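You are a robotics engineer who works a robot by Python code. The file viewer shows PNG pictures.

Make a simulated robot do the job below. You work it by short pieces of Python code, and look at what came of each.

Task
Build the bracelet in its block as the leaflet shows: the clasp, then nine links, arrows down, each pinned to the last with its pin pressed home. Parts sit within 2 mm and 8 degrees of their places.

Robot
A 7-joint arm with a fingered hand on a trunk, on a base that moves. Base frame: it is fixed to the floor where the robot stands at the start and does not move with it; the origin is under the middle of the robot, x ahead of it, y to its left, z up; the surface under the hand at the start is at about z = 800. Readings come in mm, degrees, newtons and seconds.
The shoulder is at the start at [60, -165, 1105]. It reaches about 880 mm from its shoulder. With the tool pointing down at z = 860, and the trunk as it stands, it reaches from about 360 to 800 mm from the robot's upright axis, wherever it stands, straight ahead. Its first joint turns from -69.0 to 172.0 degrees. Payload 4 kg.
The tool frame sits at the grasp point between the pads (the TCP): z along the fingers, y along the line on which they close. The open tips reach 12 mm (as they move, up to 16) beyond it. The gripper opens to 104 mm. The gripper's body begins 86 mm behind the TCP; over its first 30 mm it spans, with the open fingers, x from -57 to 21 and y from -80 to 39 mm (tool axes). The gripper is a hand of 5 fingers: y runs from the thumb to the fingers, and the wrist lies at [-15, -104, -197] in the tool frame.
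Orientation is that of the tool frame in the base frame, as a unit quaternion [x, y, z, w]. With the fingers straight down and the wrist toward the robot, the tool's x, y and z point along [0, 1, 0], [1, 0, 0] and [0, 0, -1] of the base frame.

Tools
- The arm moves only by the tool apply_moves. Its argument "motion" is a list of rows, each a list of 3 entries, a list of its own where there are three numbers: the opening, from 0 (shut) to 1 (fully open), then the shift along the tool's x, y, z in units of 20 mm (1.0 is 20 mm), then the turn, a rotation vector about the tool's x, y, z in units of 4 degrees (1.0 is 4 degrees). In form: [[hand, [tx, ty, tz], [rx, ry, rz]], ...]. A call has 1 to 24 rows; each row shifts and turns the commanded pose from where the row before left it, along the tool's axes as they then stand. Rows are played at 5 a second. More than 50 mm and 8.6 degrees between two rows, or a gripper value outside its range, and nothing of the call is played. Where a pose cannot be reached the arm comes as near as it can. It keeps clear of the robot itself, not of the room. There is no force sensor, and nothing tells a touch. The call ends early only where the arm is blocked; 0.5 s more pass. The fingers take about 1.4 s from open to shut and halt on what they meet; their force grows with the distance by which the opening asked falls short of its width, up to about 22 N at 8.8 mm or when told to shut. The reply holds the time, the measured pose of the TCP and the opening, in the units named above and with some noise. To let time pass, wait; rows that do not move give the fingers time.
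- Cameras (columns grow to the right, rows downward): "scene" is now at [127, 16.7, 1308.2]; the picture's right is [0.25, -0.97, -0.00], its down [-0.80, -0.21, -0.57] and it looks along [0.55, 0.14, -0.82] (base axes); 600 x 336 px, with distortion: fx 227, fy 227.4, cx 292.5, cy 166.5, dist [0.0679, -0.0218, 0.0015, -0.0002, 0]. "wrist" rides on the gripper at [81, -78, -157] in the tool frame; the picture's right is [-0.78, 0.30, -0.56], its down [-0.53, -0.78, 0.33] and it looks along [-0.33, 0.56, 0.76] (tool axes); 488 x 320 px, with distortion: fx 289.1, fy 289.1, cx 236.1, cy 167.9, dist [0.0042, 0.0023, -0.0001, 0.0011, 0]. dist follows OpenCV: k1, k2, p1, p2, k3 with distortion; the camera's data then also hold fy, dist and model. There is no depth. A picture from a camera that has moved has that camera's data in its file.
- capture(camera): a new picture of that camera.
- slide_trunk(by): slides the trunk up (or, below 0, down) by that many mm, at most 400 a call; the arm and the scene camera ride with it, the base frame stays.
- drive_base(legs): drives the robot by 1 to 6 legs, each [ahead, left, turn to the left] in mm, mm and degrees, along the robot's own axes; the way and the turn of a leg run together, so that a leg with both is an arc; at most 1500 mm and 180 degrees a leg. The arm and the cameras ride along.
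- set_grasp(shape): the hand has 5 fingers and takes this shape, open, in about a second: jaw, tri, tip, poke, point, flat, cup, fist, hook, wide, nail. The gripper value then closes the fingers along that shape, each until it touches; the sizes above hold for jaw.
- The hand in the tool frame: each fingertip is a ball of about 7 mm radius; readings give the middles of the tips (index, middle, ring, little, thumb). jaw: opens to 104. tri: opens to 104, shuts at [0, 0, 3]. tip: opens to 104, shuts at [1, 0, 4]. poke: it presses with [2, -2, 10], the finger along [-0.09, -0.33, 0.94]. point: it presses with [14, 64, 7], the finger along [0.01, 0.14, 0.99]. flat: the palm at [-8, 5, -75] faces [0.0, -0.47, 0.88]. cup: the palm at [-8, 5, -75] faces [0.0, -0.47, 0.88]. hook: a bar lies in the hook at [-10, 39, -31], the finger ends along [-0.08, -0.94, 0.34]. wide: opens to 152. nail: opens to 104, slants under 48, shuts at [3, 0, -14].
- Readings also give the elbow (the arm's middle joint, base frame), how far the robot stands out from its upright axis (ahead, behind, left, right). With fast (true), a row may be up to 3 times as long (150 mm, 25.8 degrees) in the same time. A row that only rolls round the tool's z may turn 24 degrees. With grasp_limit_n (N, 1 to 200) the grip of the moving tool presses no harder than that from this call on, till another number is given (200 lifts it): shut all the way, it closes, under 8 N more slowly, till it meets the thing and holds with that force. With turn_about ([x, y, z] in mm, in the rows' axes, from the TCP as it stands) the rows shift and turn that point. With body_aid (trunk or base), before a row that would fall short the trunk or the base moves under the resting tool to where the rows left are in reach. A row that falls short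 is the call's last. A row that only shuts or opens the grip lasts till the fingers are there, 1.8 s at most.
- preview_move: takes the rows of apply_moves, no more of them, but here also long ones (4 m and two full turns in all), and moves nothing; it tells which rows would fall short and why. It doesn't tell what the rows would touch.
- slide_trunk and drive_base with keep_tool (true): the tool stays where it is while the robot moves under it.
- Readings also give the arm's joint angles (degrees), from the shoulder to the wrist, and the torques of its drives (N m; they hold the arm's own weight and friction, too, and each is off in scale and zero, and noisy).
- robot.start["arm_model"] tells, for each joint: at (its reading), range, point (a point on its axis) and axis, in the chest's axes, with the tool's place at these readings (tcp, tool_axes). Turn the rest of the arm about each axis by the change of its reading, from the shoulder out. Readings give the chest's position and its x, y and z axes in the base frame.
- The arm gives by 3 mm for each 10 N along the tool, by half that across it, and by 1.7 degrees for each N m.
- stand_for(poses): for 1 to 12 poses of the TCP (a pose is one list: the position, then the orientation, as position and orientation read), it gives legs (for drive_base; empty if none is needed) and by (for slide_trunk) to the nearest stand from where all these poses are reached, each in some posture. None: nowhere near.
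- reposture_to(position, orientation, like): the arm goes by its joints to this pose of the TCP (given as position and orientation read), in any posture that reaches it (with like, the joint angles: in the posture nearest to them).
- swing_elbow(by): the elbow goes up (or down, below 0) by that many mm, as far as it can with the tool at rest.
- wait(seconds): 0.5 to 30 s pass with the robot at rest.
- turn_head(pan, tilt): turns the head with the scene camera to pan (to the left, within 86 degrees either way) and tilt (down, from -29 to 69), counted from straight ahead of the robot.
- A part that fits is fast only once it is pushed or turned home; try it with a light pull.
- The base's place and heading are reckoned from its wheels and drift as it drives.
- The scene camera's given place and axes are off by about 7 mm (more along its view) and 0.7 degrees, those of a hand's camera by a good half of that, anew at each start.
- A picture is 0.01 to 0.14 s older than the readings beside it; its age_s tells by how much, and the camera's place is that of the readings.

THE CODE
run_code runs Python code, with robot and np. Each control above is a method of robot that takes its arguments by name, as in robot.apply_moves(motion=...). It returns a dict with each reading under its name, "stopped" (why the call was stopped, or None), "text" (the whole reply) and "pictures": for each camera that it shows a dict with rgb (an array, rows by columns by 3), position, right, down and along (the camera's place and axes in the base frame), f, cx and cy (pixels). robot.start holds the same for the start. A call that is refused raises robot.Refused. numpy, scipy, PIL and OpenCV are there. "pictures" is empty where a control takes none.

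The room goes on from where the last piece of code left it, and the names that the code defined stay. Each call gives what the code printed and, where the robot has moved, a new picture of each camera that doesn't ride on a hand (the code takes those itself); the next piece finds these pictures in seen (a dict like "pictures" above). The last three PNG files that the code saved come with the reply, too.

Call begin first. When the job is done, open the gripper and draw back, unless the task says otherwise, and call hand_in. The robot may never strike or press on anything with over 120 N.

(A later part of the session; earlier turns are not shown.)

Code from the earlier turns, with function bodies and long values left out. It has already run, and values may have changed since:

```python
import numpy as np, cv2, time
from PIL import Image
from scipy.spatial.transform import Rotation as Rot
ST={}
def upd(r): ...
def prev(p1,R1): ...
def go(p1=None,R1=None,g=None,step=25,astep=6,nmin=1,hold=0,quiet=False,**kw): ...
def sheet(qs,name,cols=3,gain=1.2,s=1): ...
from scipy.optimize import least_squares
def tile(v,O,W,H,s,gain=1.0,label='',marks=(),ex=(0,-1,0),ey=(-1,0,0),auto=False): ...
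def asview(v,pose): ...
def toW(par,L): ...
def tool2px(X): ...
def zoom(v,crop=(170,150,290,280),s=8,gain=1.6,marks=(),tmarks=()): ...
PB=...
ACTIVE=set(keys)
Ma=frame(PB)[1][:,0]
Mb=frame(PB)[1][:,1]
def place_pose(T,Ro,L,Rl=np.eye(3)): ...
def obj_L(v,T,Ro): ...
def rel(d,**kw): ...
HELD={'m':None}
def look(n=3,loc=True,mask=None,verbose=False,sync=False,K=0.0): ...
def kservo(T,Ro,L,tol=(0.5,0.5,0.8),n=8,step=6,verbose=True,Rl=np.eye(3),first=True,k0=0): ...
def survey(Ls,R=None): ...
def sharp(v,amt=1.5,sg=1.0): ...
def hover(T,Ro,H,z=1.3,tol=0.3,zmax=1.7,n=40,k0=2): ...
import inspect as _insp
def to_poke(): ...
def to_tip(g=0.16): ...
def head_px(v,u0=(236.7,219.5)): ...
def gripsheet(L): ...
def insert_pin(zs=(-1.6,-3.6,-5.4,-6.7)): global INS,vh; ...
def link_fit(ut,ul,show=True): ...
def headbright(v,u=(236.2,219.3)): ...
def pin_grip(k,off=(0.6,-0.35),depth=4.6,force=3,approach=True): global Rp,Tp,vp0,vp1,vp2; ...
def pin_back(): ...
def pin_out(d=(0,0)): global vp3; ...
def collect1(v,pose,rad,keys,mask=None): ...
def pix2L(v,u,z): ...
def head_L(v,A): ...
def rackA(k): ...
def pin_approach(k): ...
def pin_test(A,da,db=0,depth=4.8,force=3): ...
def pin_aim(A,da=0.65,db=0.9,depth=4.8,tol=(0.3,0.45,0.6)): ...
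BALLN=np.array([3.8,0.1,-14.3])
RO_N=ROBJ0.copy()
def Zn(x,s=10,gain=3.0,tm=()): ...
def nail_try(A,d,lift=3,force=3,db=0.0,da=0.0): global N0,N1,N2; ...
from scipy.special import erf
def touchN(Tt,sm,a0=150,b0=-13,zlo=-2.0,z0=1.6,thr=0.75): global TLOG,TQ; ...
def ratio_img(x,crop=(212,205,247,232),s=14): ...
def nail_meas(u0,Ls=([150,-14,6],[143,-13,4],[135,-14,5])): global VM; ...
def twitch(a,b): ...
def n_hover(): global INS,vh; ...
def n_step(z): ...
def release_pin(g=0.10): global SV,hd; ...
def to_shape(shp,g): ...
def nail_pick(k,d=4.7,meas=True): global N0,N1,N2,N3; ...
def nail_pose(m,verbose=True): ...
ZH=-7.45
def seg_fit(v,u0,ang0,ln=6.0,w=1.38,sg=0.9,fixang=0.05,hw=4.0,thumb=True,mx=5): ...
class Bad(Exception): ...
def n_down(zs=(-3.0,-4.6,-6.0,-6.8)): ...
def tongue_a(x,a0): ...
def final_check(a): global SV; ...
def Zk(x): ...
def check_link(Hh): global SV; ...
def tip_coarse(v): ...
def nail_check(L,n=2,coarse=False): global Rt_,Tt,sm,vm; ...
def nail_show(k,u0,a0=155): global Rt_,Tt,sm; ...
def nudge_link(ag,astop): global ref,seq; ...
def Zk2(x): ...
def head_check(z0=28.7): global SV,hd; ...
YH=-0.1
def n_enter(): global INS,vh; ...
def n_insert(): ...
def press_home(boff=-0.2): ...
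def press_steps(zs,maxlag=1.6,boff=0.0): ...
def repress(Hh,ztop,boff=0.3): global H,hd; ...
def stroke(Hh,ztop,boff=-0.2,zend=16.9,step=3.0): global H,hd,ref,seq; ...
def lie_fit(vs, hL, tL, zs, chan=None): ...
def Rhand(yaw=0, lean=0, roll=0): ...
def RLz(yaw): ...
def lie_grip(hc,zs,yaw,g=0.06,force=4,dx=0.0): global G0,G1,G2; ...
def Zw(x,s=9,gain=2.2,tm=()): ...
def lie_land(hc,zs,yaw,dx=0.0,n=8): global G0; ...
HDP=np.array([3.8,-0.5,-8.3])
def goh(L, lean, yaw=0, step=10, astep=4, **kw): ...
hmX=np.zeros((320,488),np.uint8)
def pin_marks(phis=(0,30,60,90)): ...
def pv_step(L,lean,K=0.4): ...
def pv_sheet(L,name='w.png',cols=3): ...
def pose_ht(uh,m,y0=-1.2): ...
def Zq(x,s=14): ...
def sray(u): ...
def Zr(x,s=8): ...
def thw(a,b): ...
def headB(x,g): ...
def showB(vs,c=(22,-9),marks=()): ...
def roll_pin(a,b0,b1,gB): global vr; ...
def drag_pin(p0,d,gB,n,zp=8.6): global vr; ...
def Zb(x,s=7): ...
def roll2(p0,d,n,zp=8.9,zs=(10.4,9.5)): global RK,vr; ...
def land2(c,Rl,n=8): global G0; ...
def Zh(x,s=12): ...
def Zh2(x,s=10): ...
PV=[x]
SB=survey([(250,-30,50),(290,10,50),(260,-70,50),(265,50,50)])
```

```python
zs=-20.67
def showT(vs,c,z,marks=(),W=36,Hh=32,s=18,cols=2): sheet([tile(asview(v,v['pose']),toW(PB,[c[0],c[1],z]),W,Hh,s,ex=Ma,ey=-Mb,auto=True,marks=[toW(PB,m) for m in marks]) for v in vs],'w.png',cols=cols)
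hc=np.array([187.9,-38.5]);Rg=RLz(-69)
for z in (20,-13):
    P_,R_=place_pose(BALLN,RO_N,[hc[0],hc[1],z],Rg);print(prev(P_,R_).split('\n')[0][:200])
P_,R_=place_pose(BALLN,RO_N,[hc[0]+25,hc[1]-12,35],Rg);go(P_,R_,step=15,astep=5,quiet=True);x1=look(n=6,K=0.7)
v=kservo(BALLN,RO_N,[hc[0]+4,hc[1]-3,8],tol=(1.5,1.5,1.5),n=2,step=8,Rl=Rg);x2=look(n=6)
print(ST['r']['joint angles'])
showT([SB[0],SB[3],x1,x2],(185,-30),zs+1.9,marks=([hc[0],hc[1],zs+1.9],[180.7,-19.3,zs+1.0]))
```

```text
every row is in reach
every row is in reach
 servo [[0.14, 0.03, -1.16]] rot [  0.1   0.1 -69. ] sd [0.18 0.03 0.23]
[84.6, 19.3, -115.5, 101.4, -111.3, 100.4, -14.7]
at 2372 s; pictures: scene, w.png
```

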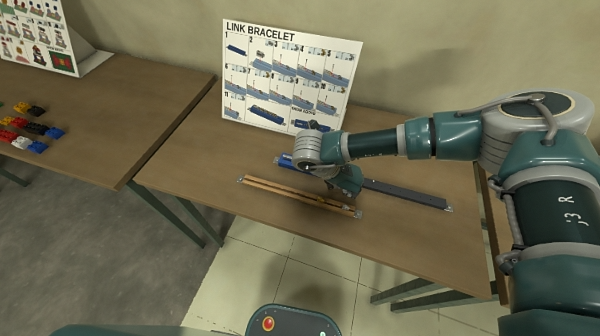

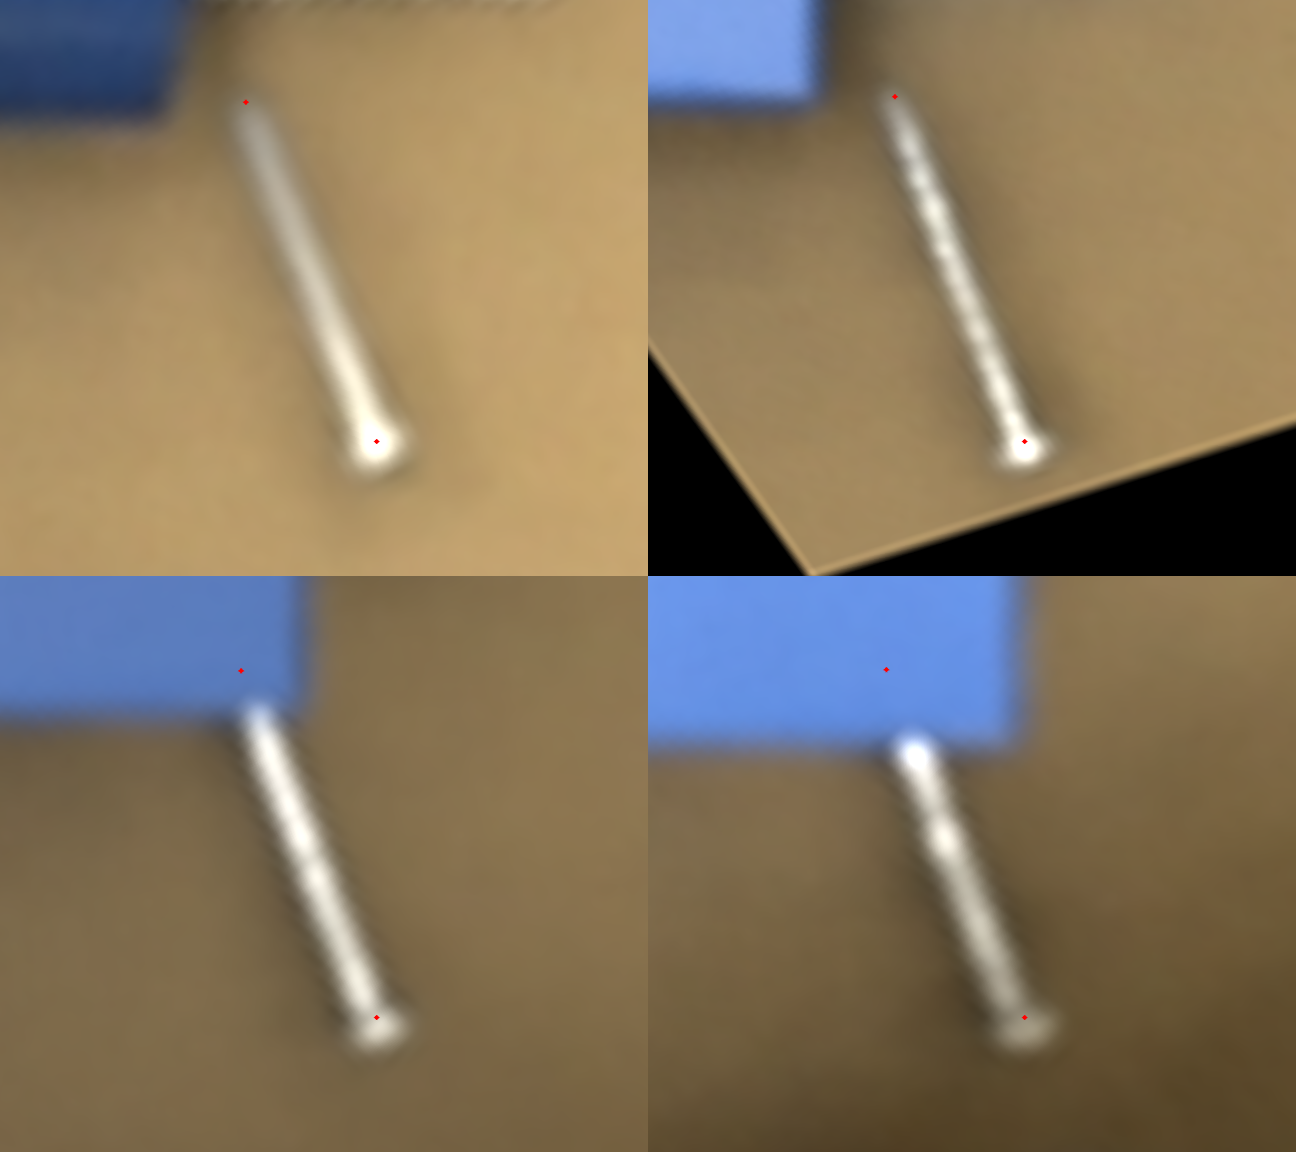

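```python
hc=np.array([187.95,-38.9])
G0=lie_grip(hc,zs,-69,dx=-1.0);print(G0['tips'][[0,4]].ravel(),(RLz(-69).T@(obj_L(G0,BALLN,RO_N)[0]-[hc[0],hc[1],zs])).round(2))
def Zh(x,s=12): return zoom(sharp(x,1),crop=(205,190,270,240),s=s,gain=3.0,tmarks=[BALLN,HDP],marks=[toW(PB,[hc[0],hc[1],zs+1.9])])
sheet([Zh(G0)],'w.png',cols=1)
```

```text
above [0.3  0.17 8.91] [0.15 0.03 0.14] 19.52
7.5 [0.15 0.58 7.92] 19.77
[  4.    9.6 -13.    3.1 -10.6 -15.2] [-1.49  0.34  7.92]
at 2384 s; pictures: scene, w.png
```

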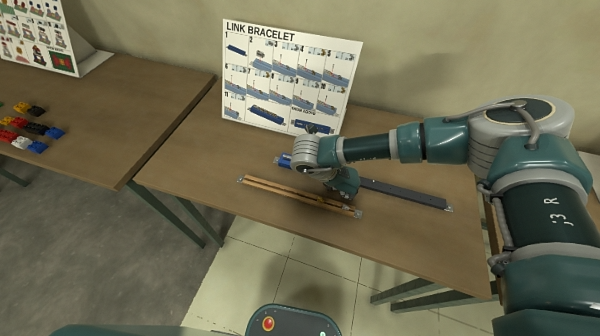

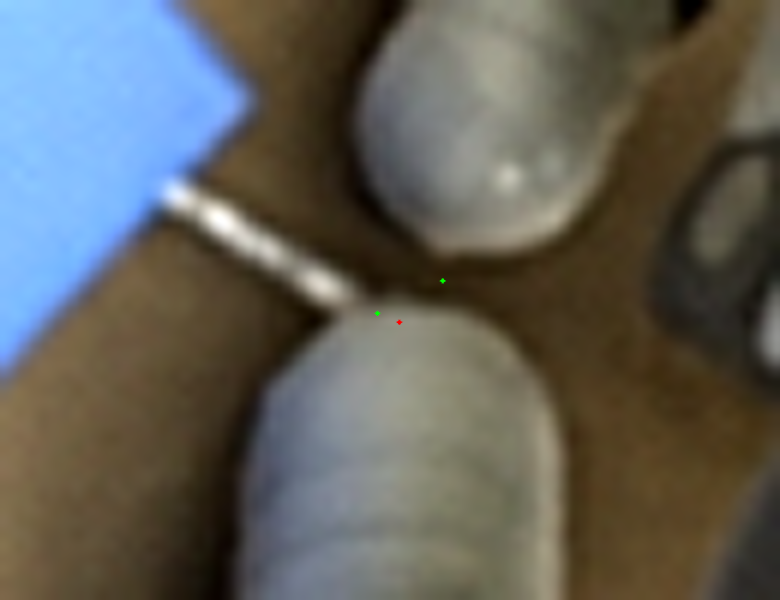

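```python
c=np.array([hc[0],hc[1],zs])+Rg@np.array([-0.8,0,0.])
for i in range(6):
    v=kservo(BALLN,RO_N,c+[0,0,9.2],tol=(0.5,0.5,0.8),n=10,Rl=Rg,first=False,k0=2,verbose=False)
    for z in (7.5,6.8):
        go(toW(PB,c+[0,0,z])-v['Rt']@BALLN,step=2,quiet=True);G0=look(n=5);e=Rg.T@(obj_L(G0,BALLN,RO_N)[0]-c);print(z,e.round(2),G0['tq'][0],v['tq'][0],G0['tips'][[0,4]].ravel())
    if abs(e[0])<0.45 and abs(e[1])<0.9: break
sheet([Zh(G0)],'w.png',cols=1)
```

```text
7.5 [ 0.47 -0.11  7.86] 19.73 19.22 [  4.    9.6 -13.    3.1 -10.6 -15.2]
6.8 [ 0.74 -0.12  7.49] 18.88 19.22 [  4.    9.6 -13.    3.1 -10.6 -15.2]
7.5 [ 0.69 -0.23  7.87] 19.94 19.49 [  3.4  10.4 -13.1   3.1 -10.6 -15.2]
6.8 [ 0.04 -0.13  7.36] 18.75 19.49 [  3.4  10.4 -13.1   3.1 -10.6 -15.2]
at 2391 s; pictures: scene, w.png
```

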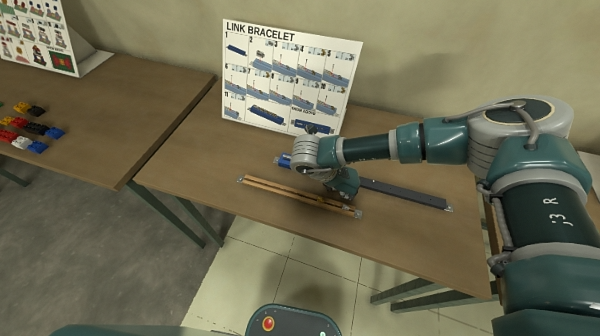

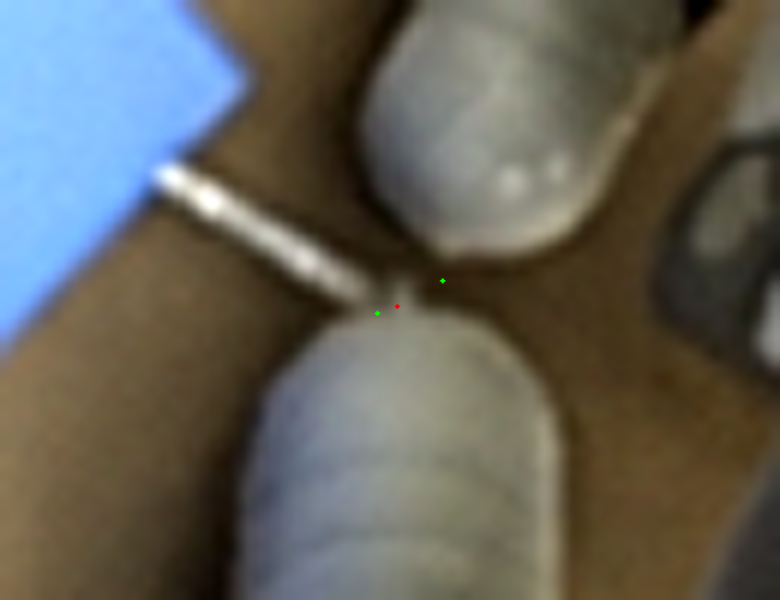

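```python
go(g=0,hold=2,grasp_limit_n=4,quiet=True);HELD['m']=hmX;G1=look(n=6);print(obj_L(G1,BALLN,RO_N)[0].round(2),G1['tips'][[0,4]].ravel(),G1['w'],G1['tq'][0])
rel([0,0,3.5],step=1);G2=look(n=6);print(obj_L(G2,BALLN,RO_N)[0].round(2),G2['tips'][[0,4]].ravel(),G2['w'])
rel([3,-5,8],step=2);G3=look(n=6);print(obj_L(G3,BALLN,RO_N)[0].round(2),G3['tips'][[0,4]].ravel(),G3['w'])
sheet([Zh2(G1),Zh2(G2),Zh2(G3)],'w.png',cols=3)
```

```text
[187.51 -38.27 -13.34] [  4.9   6.3 -12.5   1.5  -7.6 -14.9] 0.0 19.01
[188.1  -37.56  -9.78] [  4.9   6.3 -12.5   1.5  -7.6 -14.9] 0.0
[191.73 -42.75  -2.62] [  4.9   6.3 -12.5   1.5  -7.6 -14.9] 0.0
at 2397 s; pictures: scene, w.png
```

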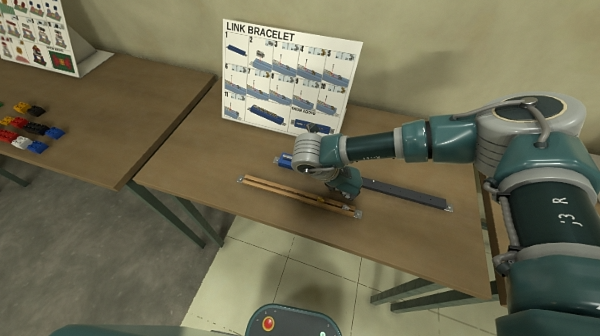

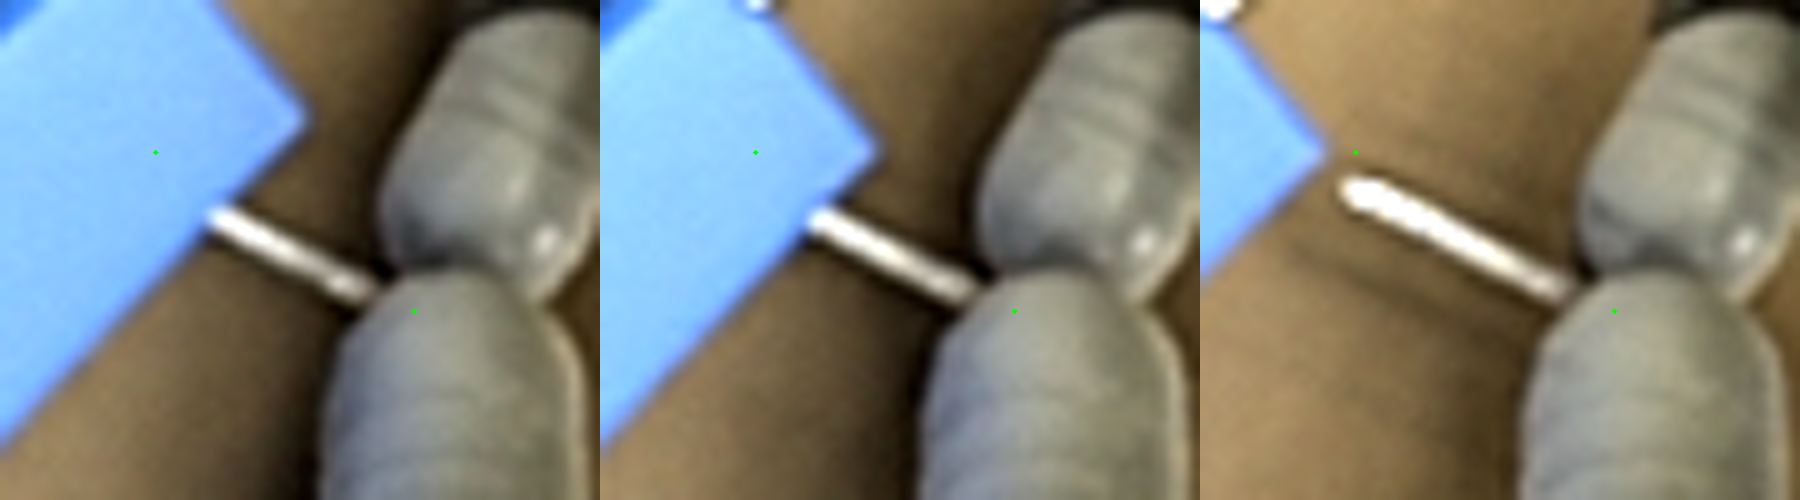

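```python
rel([3,-5,30],step=5)
goh([207,-20,40],0,yaw=-30,step=8,astep=4);goh([205,-12,40],0,yaw=0,step=8,astep=4);x=look(n=4,K=0.6);PV=[x];print(x['tips'][[0,4]].ravel())
goh([199,-12,30],50,astep=3);x=look(n=4,K=0.6);PV.append(x)
goh([196,-12,20],50,step=5);x=look(n=4,K=0.6);PV.append(x);print(obj_L(x,HDP,RO_N),x['tips'][[0,4]].ravel())
pv_sheet(PV)
```

```text
[  4.9   6.3 -12.5   3.   -7.8 -16. ]
(array([196.04980767, -12.65940344,  19.32037917]), array([  0.06854069, -49.74905984,  -0.34396919])) [  4.9   6.3 -12.5   3.   -7.8 -16. ]
at 2409 s; pictures: scene, w.png
```

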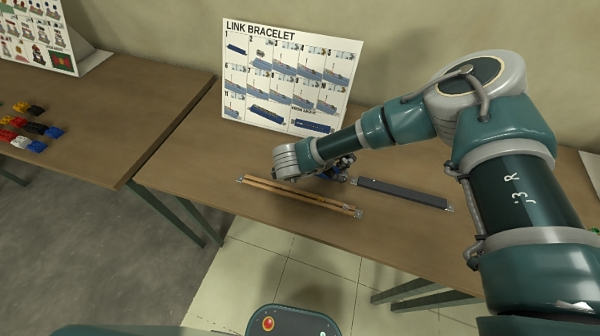

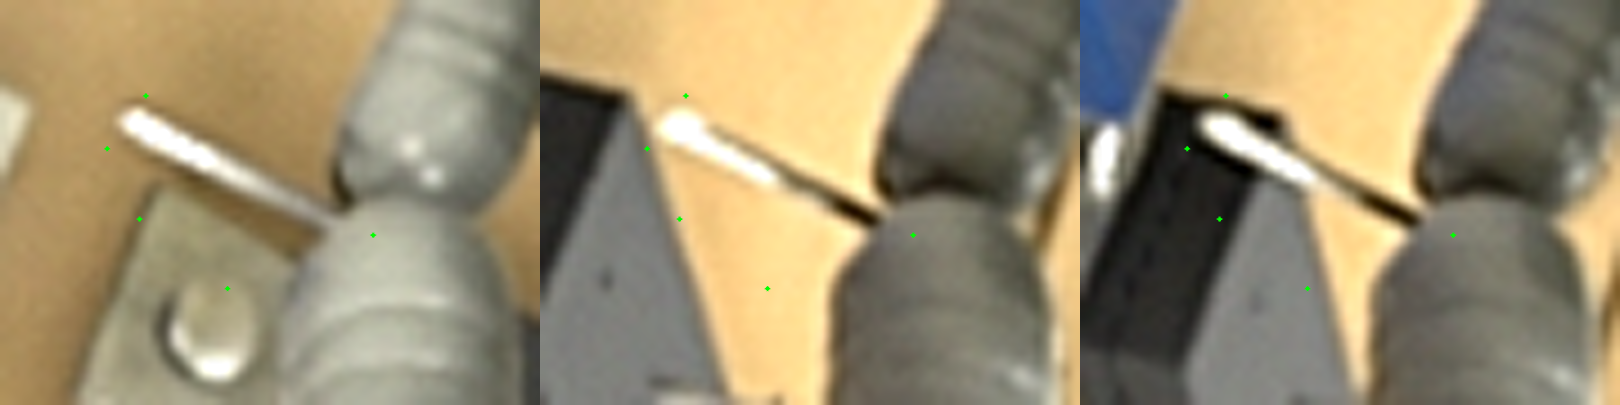

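```python
PV=[]
for L in ([194,-11,12.5],[189.5,-11,13],[186.5,-11,14],[184,-11,14.6],[182,-11,14.7]): pv_step(L,50)
pv_step([181.8,-11,14.3],42)
pv_sheet(PV)
```

```text
[194, -11, 12.5] 50 [194.29  -9.96  12.26] [20.54, 0.54, 5.45, -0.02] [  4.9   6.3 -12.5   3.   -7.8 -16. ]
[189.5, -11, 13] 50 [189.66 -10.44  11.91] [20.45, 0.53, 5.59, -0.12] [  4.9   6.3 -12.5   3.   -7.8 -16. ]
[186.5, -11, 14] 50 [186.81 -10.86  14.25] [19.96, 0.03, 5.64, -0.21] [  4.    6.3 -14.4   3.   -7.8 -16. ]
[184, -11, 14.6] 50 [184.31  -9.74  15.6 ] [19.85, -0.17, 5.64, -0.17] [  4.    6.3 -14.4   3.   -7.8 -16. ]
[182, -11, 14.7] 50 [183.2  -10.44  14.86] [20.11, 0.08, 5.3, -0.08] [  4.    6.3 -14.4   3.   -7.8 -16. ]
[181.8, -11, 14.3] 42 [179.92 -11.94  15.08] [20.08, 0.05, 6.01, -0.07] [  4.    6.3 -14.4   3.   -7.8 -16. ]
at 2417 s; pictures: scene, w.png
```

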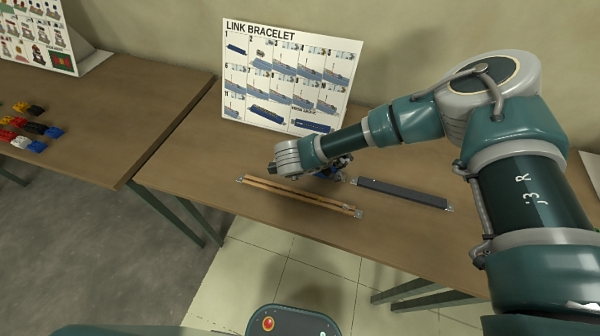

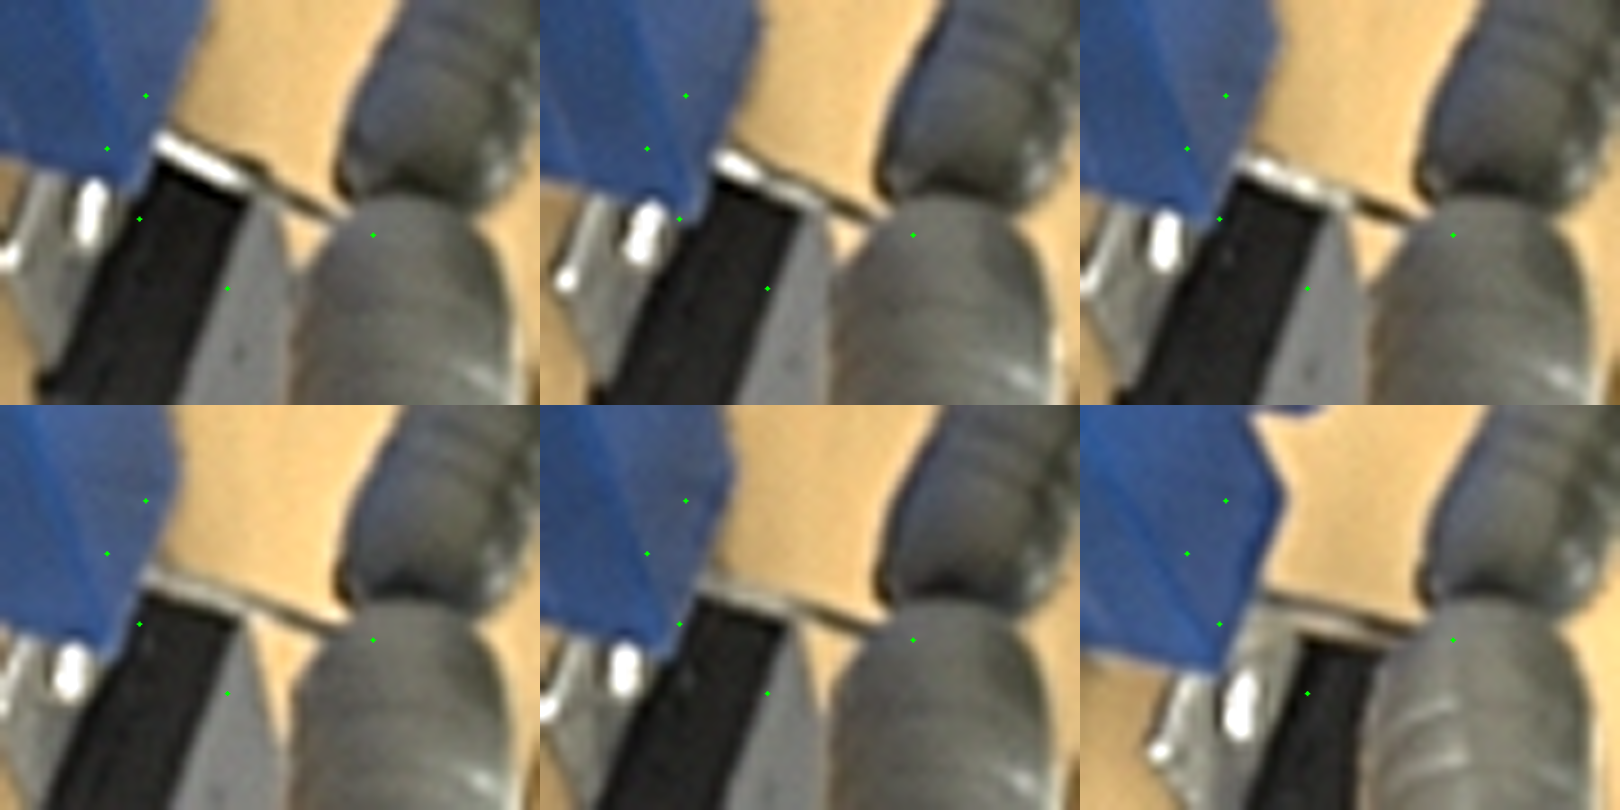

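```python
def pv_cycle(lean0,lean,aend=181.6,z=14.5):
    goh([189,-11,z],lean0,step=2.5);goh([190,-11,z+1.0],lean,step=2.5,astep=2.5)
    x=look(n=4,K=0.7);PV.append(x);print('free',obj_L(x,HDP,RO_N)[0].round(2),x['tips'][[0,4]].ravel())
    for a,zz in ((186.5,z+0.6),(184,z+0.3),(182.7,z),(aend,z-0.2)):
        goh([a,-11,zz],lean,step=1.2);x=look(n=3,K=0.3);l=obj_L(x,HDP,RO_N)[0]
        if l[0]<aend+0.4: break
    PV.append(x);print(lean,l.round(2),x['tips'][[0,4]].ravel())
PV=[]
pv_cycle(42,30)
goh([190,-11,15],30,step=2.5);x=look(n=5,K=0.5);PV.append(x)
pv_sheet(PV)
```

```text
free [189.44 -11.52  15.05] [  4.    6.3 -14.4   3.   -7.8 -16. ]
30 [182.67 -11.05  14.71] [  4.    6.3 -14.4   3.   -7.8 -16. ]
at 2426 s; pictures: scene, w.png
```

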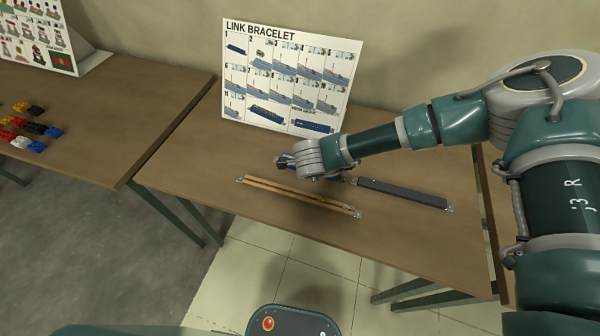

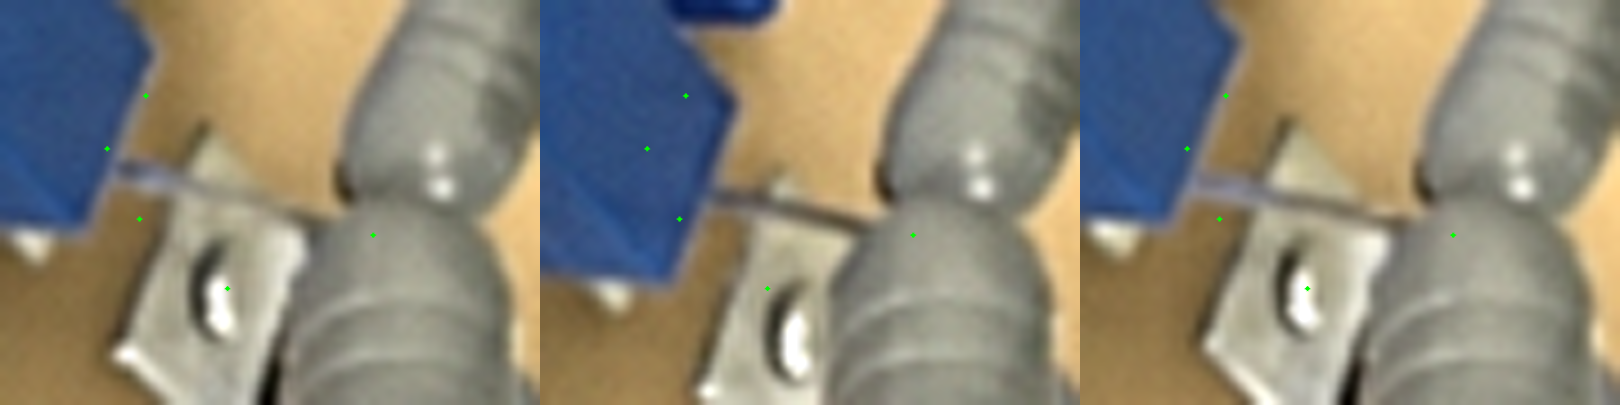

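```python
PV=[]
pv_cycle(30,17)
goh([190,-11,15],17,step=2.5);x=look(n=5,K=0.5);PV.append(x)
pv_sheet(PV)
```

```text
free [190.36 -11.25  15.48] [  4.    6.3 -14.4   3.   -7.8 -16. ]
17 [181.21 -11.14  14.16] [  4.    6.3 -14.4   2.4  -7.  -15.3]
at 2436 s; pictures: scene, w.png
```

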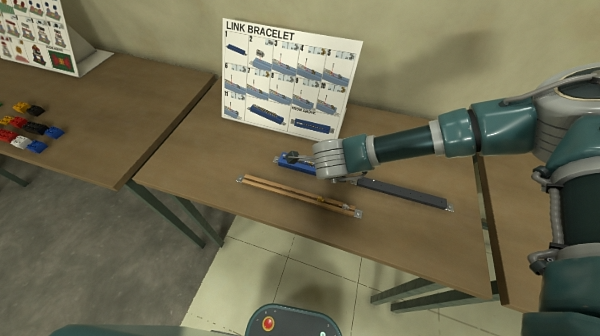

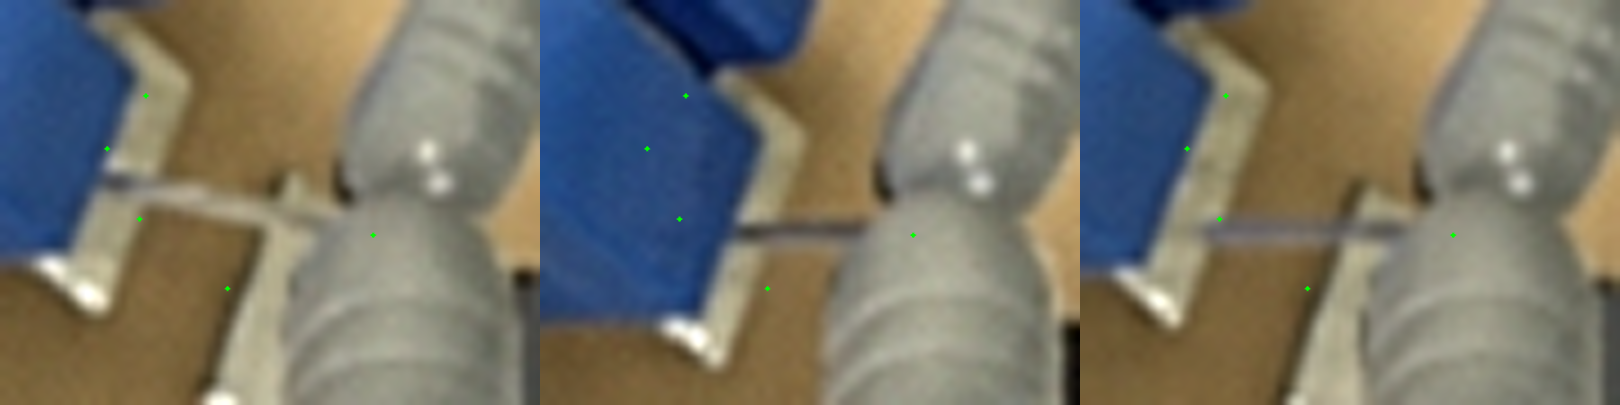

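```python
PV=[]
pv_cycle(17,3,aend=181.6)
goh([190,-11,15],3,step=2.5);x=look(n=5,K=0.5);PV.append(x)
pv_sheet(PV)
```

```text
free [189.88 -11.04  16.27] [  4.    6.3 -14.4   2.4  -7.  -15.3]
3 [182.24 -11.1   15.2 ] [  4.    6.3 -14.4   2.4  -7.  -15.3]
at 2445 s; pictures: scene, w.png
```

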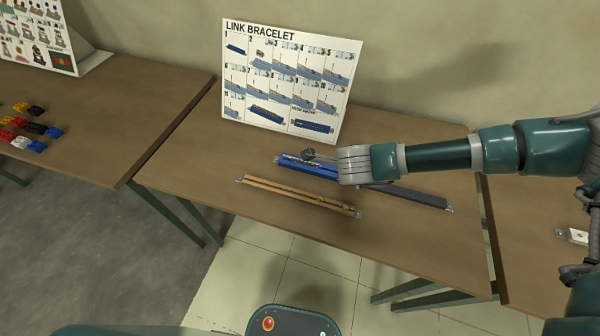

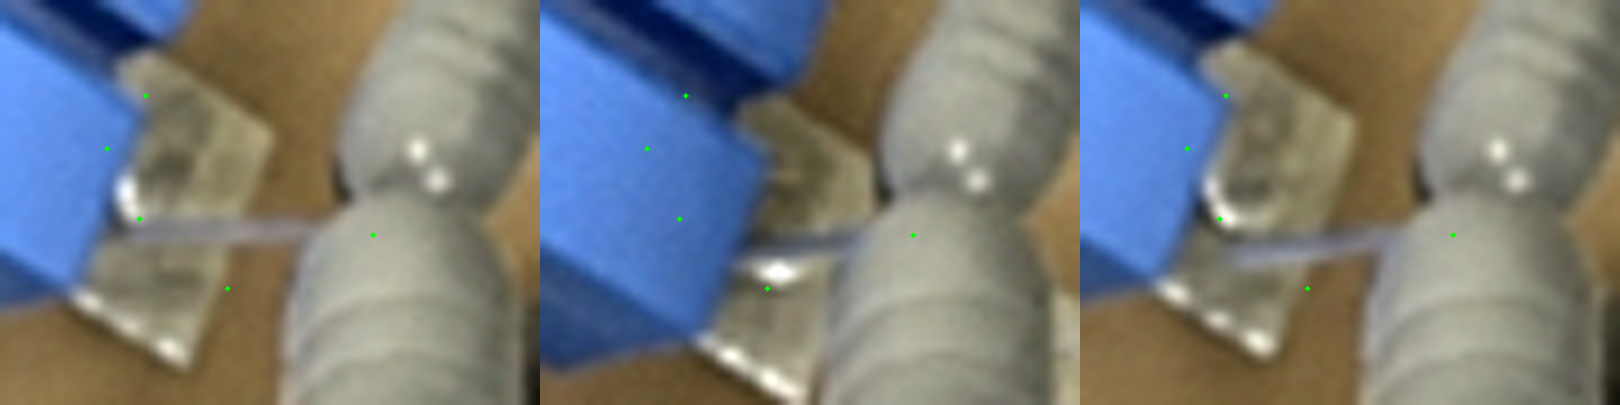

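```python
PV=[]
pv_cycle(3,-4,aend=181.7)
goh([190,-11,15],-4,step=2.5);x=look(n=5,K=0.5);PV.append(x)
goh([190,-11,34],0,step=4);goh([168,-15,29],0,step=6);vm=look(n=10,K=0.6);PV.append(vm)
pv_sheet(PV,cols=2)
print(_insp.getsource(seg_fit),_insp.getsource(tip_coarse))
```

```text
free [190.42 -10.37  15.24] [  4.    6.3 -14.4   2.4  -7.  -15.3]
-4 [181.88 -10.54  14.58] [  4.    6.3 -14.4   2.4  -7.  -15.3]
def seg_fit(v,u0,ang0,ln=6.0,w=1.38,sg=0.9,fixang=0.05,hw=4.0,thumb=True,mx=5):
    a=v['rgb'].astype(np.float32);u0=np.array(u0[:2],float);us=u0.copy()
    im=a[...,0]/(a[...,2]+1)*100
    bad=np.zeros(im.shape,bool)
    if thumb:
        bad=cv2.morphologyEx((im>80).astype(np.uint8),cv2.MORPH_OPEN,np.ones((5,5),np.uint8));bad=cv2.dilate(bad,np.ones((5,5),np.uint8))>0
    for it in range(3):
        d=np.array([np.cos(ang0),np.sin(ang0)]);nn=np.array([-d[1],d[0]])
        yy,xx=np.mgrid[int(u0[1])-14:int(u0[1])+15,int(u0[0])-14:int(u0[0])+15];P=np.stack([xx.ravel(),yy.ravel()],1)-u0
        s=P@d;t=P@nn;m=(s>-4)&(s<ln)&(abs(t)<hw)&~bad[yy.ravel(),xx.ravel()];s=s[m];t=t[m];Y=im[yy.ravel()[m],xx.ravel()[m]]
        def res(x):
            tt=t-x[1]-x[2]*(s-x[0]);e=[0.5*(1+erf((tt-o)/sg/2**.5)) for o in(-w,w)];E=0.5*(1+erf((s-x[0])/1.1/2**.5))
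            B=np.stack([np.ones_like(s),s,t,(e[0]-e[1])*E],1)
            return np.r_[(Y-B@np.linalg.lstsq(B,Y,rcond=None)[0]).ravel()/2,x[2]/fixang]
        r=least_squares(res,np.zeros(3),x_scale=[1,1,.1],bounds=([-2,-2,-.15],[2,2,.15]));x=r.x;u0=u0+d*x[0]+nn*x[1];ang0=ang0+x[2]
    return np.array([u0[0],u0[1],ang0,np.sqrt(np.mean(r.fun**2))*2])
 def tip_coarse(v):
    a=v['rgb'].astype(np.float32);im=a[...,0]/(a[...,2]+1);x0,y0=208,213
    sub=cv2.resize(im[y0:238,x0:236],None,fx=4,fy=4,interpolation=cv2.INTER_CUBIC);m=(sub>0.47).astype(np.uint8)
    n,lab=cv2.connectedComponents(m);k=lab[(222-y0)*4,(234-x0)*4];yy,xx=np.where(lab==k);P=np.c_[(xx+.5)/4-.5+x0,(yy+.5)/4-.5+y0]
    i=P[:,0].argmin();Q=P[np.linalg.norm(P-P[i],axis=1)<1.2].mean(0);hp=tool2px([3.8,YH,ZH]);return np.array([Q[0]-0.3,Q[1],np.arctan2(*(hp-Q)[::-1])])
at 2457 s; pictures: scene, w.png
```

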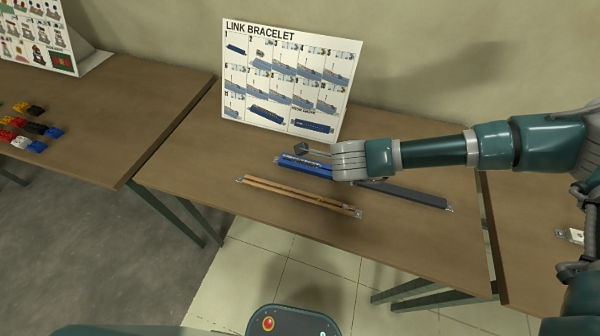

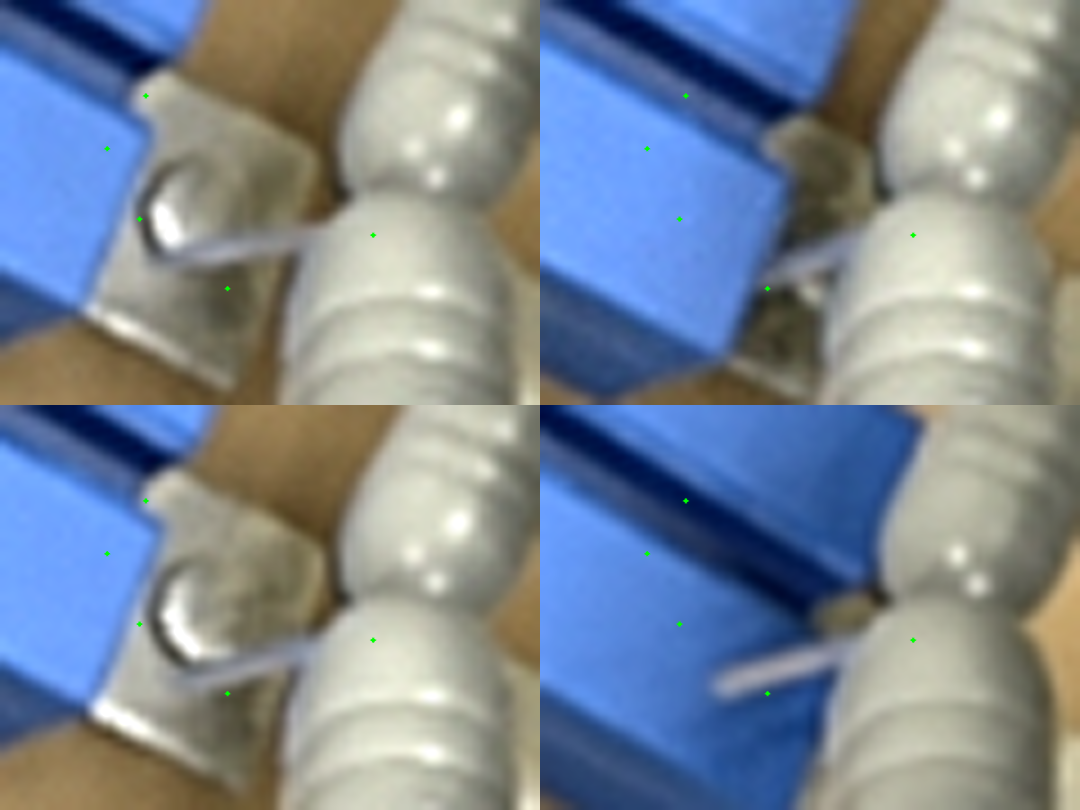

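```python
m=seg_fit(vm,(213.6,221.2),-0.30,ln=10,fixang=0.3);print(m.round(2),YH)
def pose_gen(m,x0=5.3,y0=-0.8):
    d=np.array([np.cos(m[2]),np.sin(m[2])]);nn=np.array([-d[1],d[0]])
    def geo(q):
        hd_=q[:3];ax=np.array([q[3],q[4],1]);ax=ax/np.linalg.norm(ax);return hd_,hd_+21.3*ax,-ax
    def res(q):
        hd_,T,_=geo(q);return np.r_[(tool2px(T)-m[:2])/0.15,((tool2px(hd_)-m[:2])@nn)/0.7,(q[0]-x0)/1.1,(q[1]-y0)/0.8,(q[2]-ZH)/0.3]
    s=least_squares(res,[x0,y0,ZH,0,0]);hd_,T,ax=geo(s.x)
    z0=RO_N[:,2];rv=np.cross(z0,ax);rv*=np.arcsin(np.linalg.norm(rv))/np.linalg.norm(rv);R=Rot.from_rotvec(rv).as_matrix()@RO_N
    print('tip',T.round(2),'head',hd_.round(2),tool2px(hd_).round(1),'tilt',np.degrees(RO_N.T@rv).round(1),'chi',s.fun.round(1))
    if np.degrees(np.linalg.norm(rv))>22: raise Bad()
    return T,R
Tt,Rt_=pose_gen(m)
Image.fromarray(zoom(sharp(vm,1),crop=(203,203,248,238),s=16,gain=2.6,tmarks=[Tt,Tt+Rt_[:,2]*8,Tt+Rt_[:,2]*21.3])).save('w.png')
```

```text
[214.25 220.81  -0.28   2.56] -0.1
tip [ 7.49 -1.62 13.72] head [ 5.26 -0.82 -7.45] [233.3 215.2] tilt [-2.2  6.   0. ] chi [ 0.  0. -0. -0. -0.  0.]
at 2457 s; pictures: w.png
```

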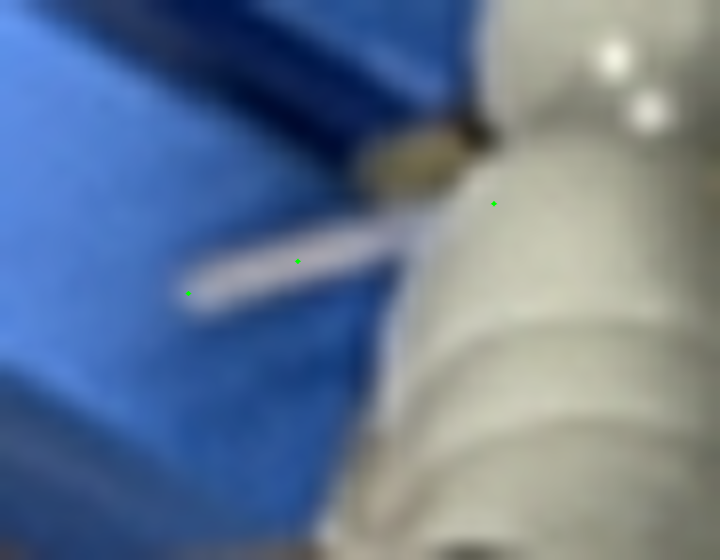

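```python
kB=3;H=np.array([247.62+25.97*kB,-0.42,-8.1]);ACTIVE.discard(('rh',kB))
P_,R_=place_pose(Tt,Rt_,[185,-14,24]);go(P_,R_,step=8,astep=2,quiet=True)
P_,R_=place_pose(Tt,Rt_,H+[0,0,32]);go(P_,R_,step=14,quiet=True)
v=kservo(Tt,Rt_,H+[0,0,12],tol=(1,1,1),n=3,step=6);v=kservo(Tt,Rt_,H+[0,0,5],tol=(0.8,0.8,1),n=2,step=4,first=False);v=look(n=8)
sheet([Zq(v,20)],'w.png',cols=1)
```

```text
servo [[0.43, -2.37, 0.7], [-0.94, -0.65, -0.12]] rot [-0.2  0.1 -0.2] sd [0.12 0.08 0.17]
 servo [[-0.78, 0.96, -0.44], [-0.24, -0.16, -0.06]] rot [-0.1  0.1 -0.2] sd [0.12 0.08 0.16]
at 2467 s; pictures: scene, w.png
```

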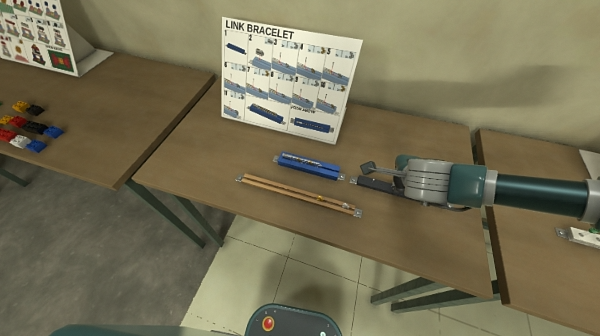

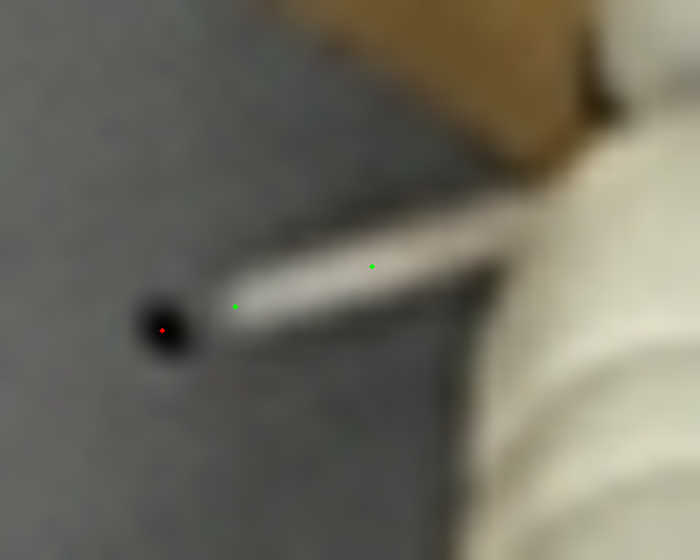

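```python
vh=hover(Tt,Rt_,H,z=1.4,tol=0.3,zmax=1.9);INS=[vh];print((obj_L(vh,Tt,Rt_)[0]-H).round(2),vh['tq'][:3])
n_step(-1.2)
sheet([Zq(x,20) for x in INS],'w.png',cols=2)
```

```text
hover 1 [[-0.07, -0.03, 1.76]] mean [-0.07 -0.03  1.76] sd [0. 0. 0.]
[-0.05 -0.02  1.87] [14.6, 0.08, 7.02]
-1.2 [ 0.86  0.01 -0.53] twitch [0.16 0.16 1.38 1.01] [14.28, 0.39, 6.24]
at 2470 s; pictures: scene, w.png
```

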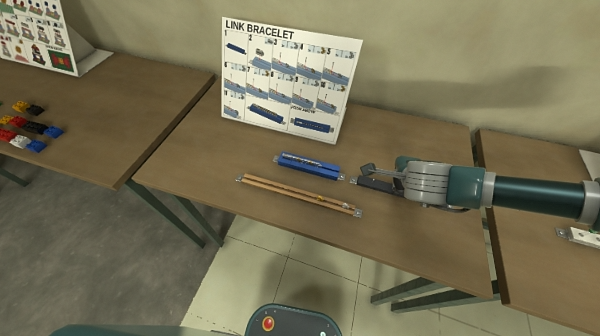

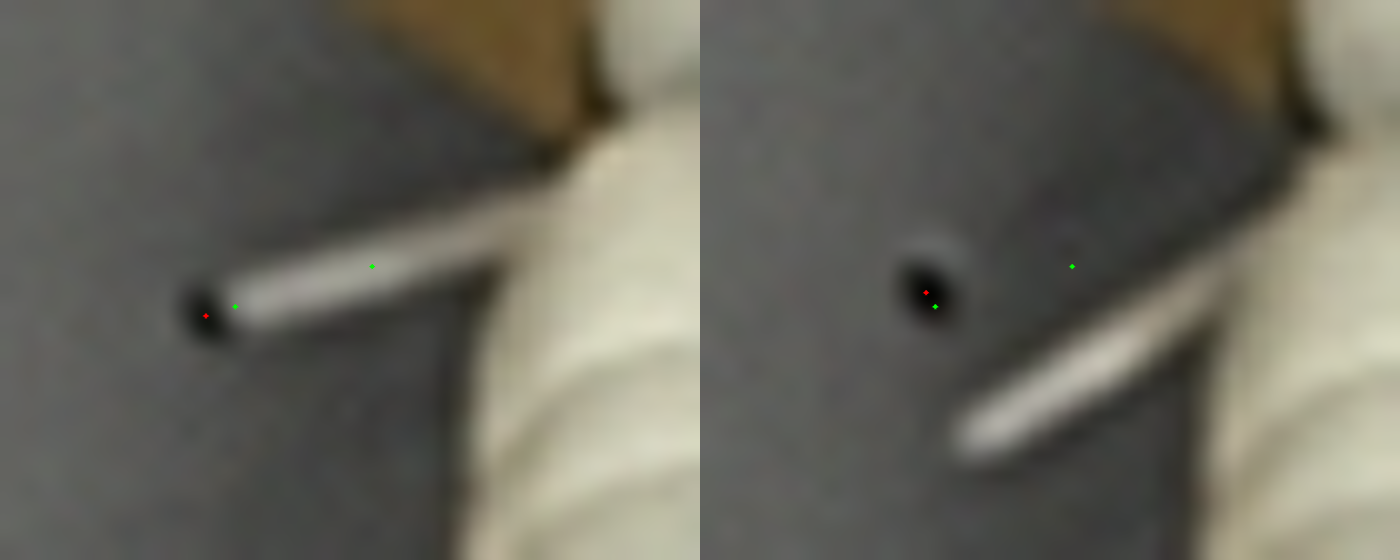

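```python
rel([0,0,4],step=1.5);v1=look(n=6);print(v1['tips'][[0,4]].ravel())
rel([0,0,3],step=1.5);v2=look(n=10)
sheet([Zq(x,20) for x in (v1,v2)],'w.png',cols=2)
```

```text
[  4.    6.3 -14.4   2.3  -7.4 -16.6]
at 2473 s; pictures: scene, w.png
```

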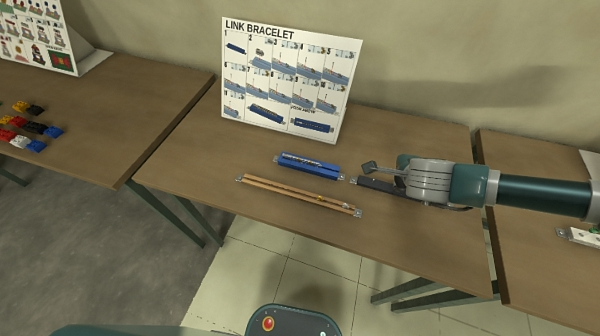

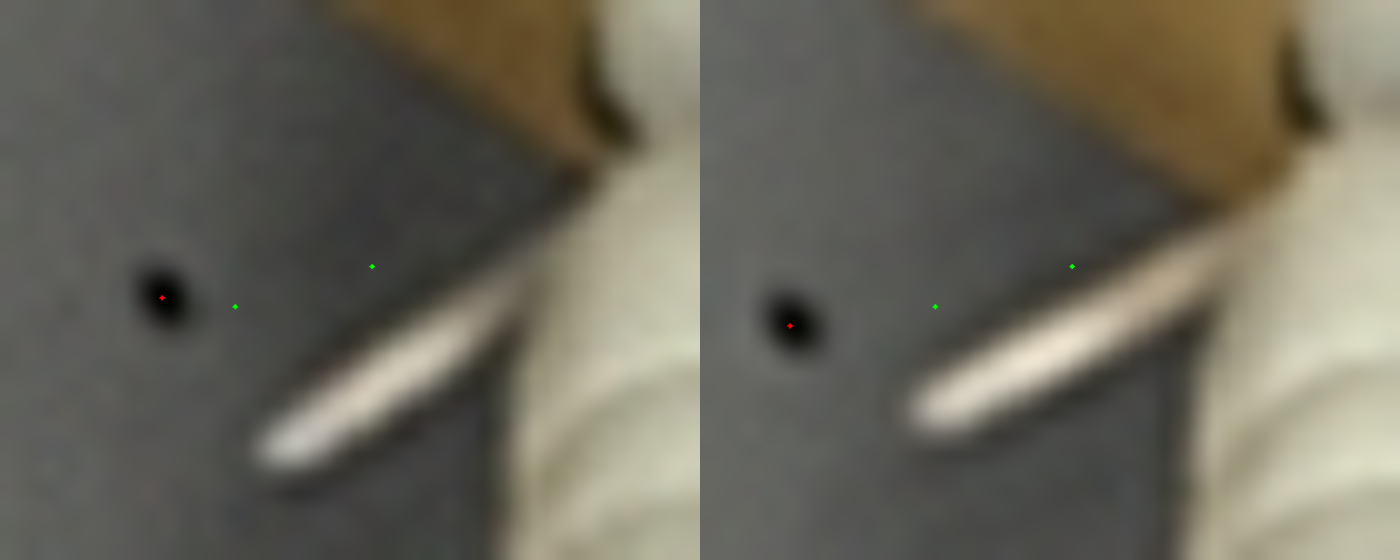

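```python
def seg_fit_d(v,u0,ang0,ln=9.0,w=1.38,sg=0.9,hw=3.3,back=2.5):
    im=v['rgb'].astype(np.float32).mean(2);u0=np.array(u0[:2],float)
    for it in range(4):
        d=np.array([np.cos(ang0),np.sin(ang0)]);nn=np.array([-d[1],d[0]])
        yy,xx=np.mgrid[int(u0[1])-14:int(u0[1])+15,int(u0[0])-14:int(u0[0])+15];P=np.stack([xx.ravel(),yy.ravel()],1)-u0
        s=P@d;t=P@nn;m=(s>-back)&(s<ln)&(abs(t)<hw);s=s[m];t=t[m];Y=im[yy.ravel()[m],xx.ravel()[m]]
        def res(x):
            tt=t-x[1]-x[2]*(s-x[0]);e=[0.5*(1+erf((tt-o)/sg/2**.5)) for o in(-w,w)];E=0.5*(1+erf((s-x[0])/1.1/2**.5));F=(e[0]-e[1])*E
            B=np.stack([np.ones_like(s),s,t,F,F*s/9],1)
            return np.r_[(Y-B@np.linalg.lstsq(B,Y,rcond=None)[0]).ravel()/2,x[2]/0.3]
        r=least_squares(res,np.zeros(3),x_scale=[1,1,.1],bounds=([-1.5,-1.5,-.15],[1.5,1.5,.15]));x=r.x;u0=u0+d*x[0]+nn*x[1];ang0=ang0+x[2]
    return np.array([u0[0],u0[1],ang0,np.sqrt(np.mean(r.fun**2))*2])
mc=seg_fit_d(INS[1],(215.8,227.5),-0.6);X=toW(PB,pix2L(INS[1],mc[:2],-8.1));print('contact',mc.round(2),(INS[1]['Rt'].T@(X-INS[1]['pt'])).round(2))
upd(robot.wait(seconds=2));v3=look(n=10)
print(seg_fit_d(v2,(213.6,226.2),-0.5).round(2));m=seg_fit_d(v3,(213.6,226.2),-0.5);print(m.round(2),v3['tips'][[0,4]].ravel())
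T2,R2=pose_gen(m,y0=-1.3)
sheet([Zq(x,20) for x in (v2,v3)],'w.png',cols=2)
```

```text
contact [215.56 227.75  -0.54   1.56] [ 4.82 -5.87 13.3 ]
[213.66 226.3   -0.47   1.51]
[213.64 226.31  -0.47   1.45] [  4.    6.3 -14.4   2.7  -7.2 -16.7]
tip [ 6.58 -5.63 13.37] head [ 5.07 -1.4  -7.45] [233.3 216.1] tilt [-11.5   4.1   0. ] chi [ 0.   0.  -0.1 -0.2 -0.1 -0. ]
at 2476 s; pictures: scene, w.png
```

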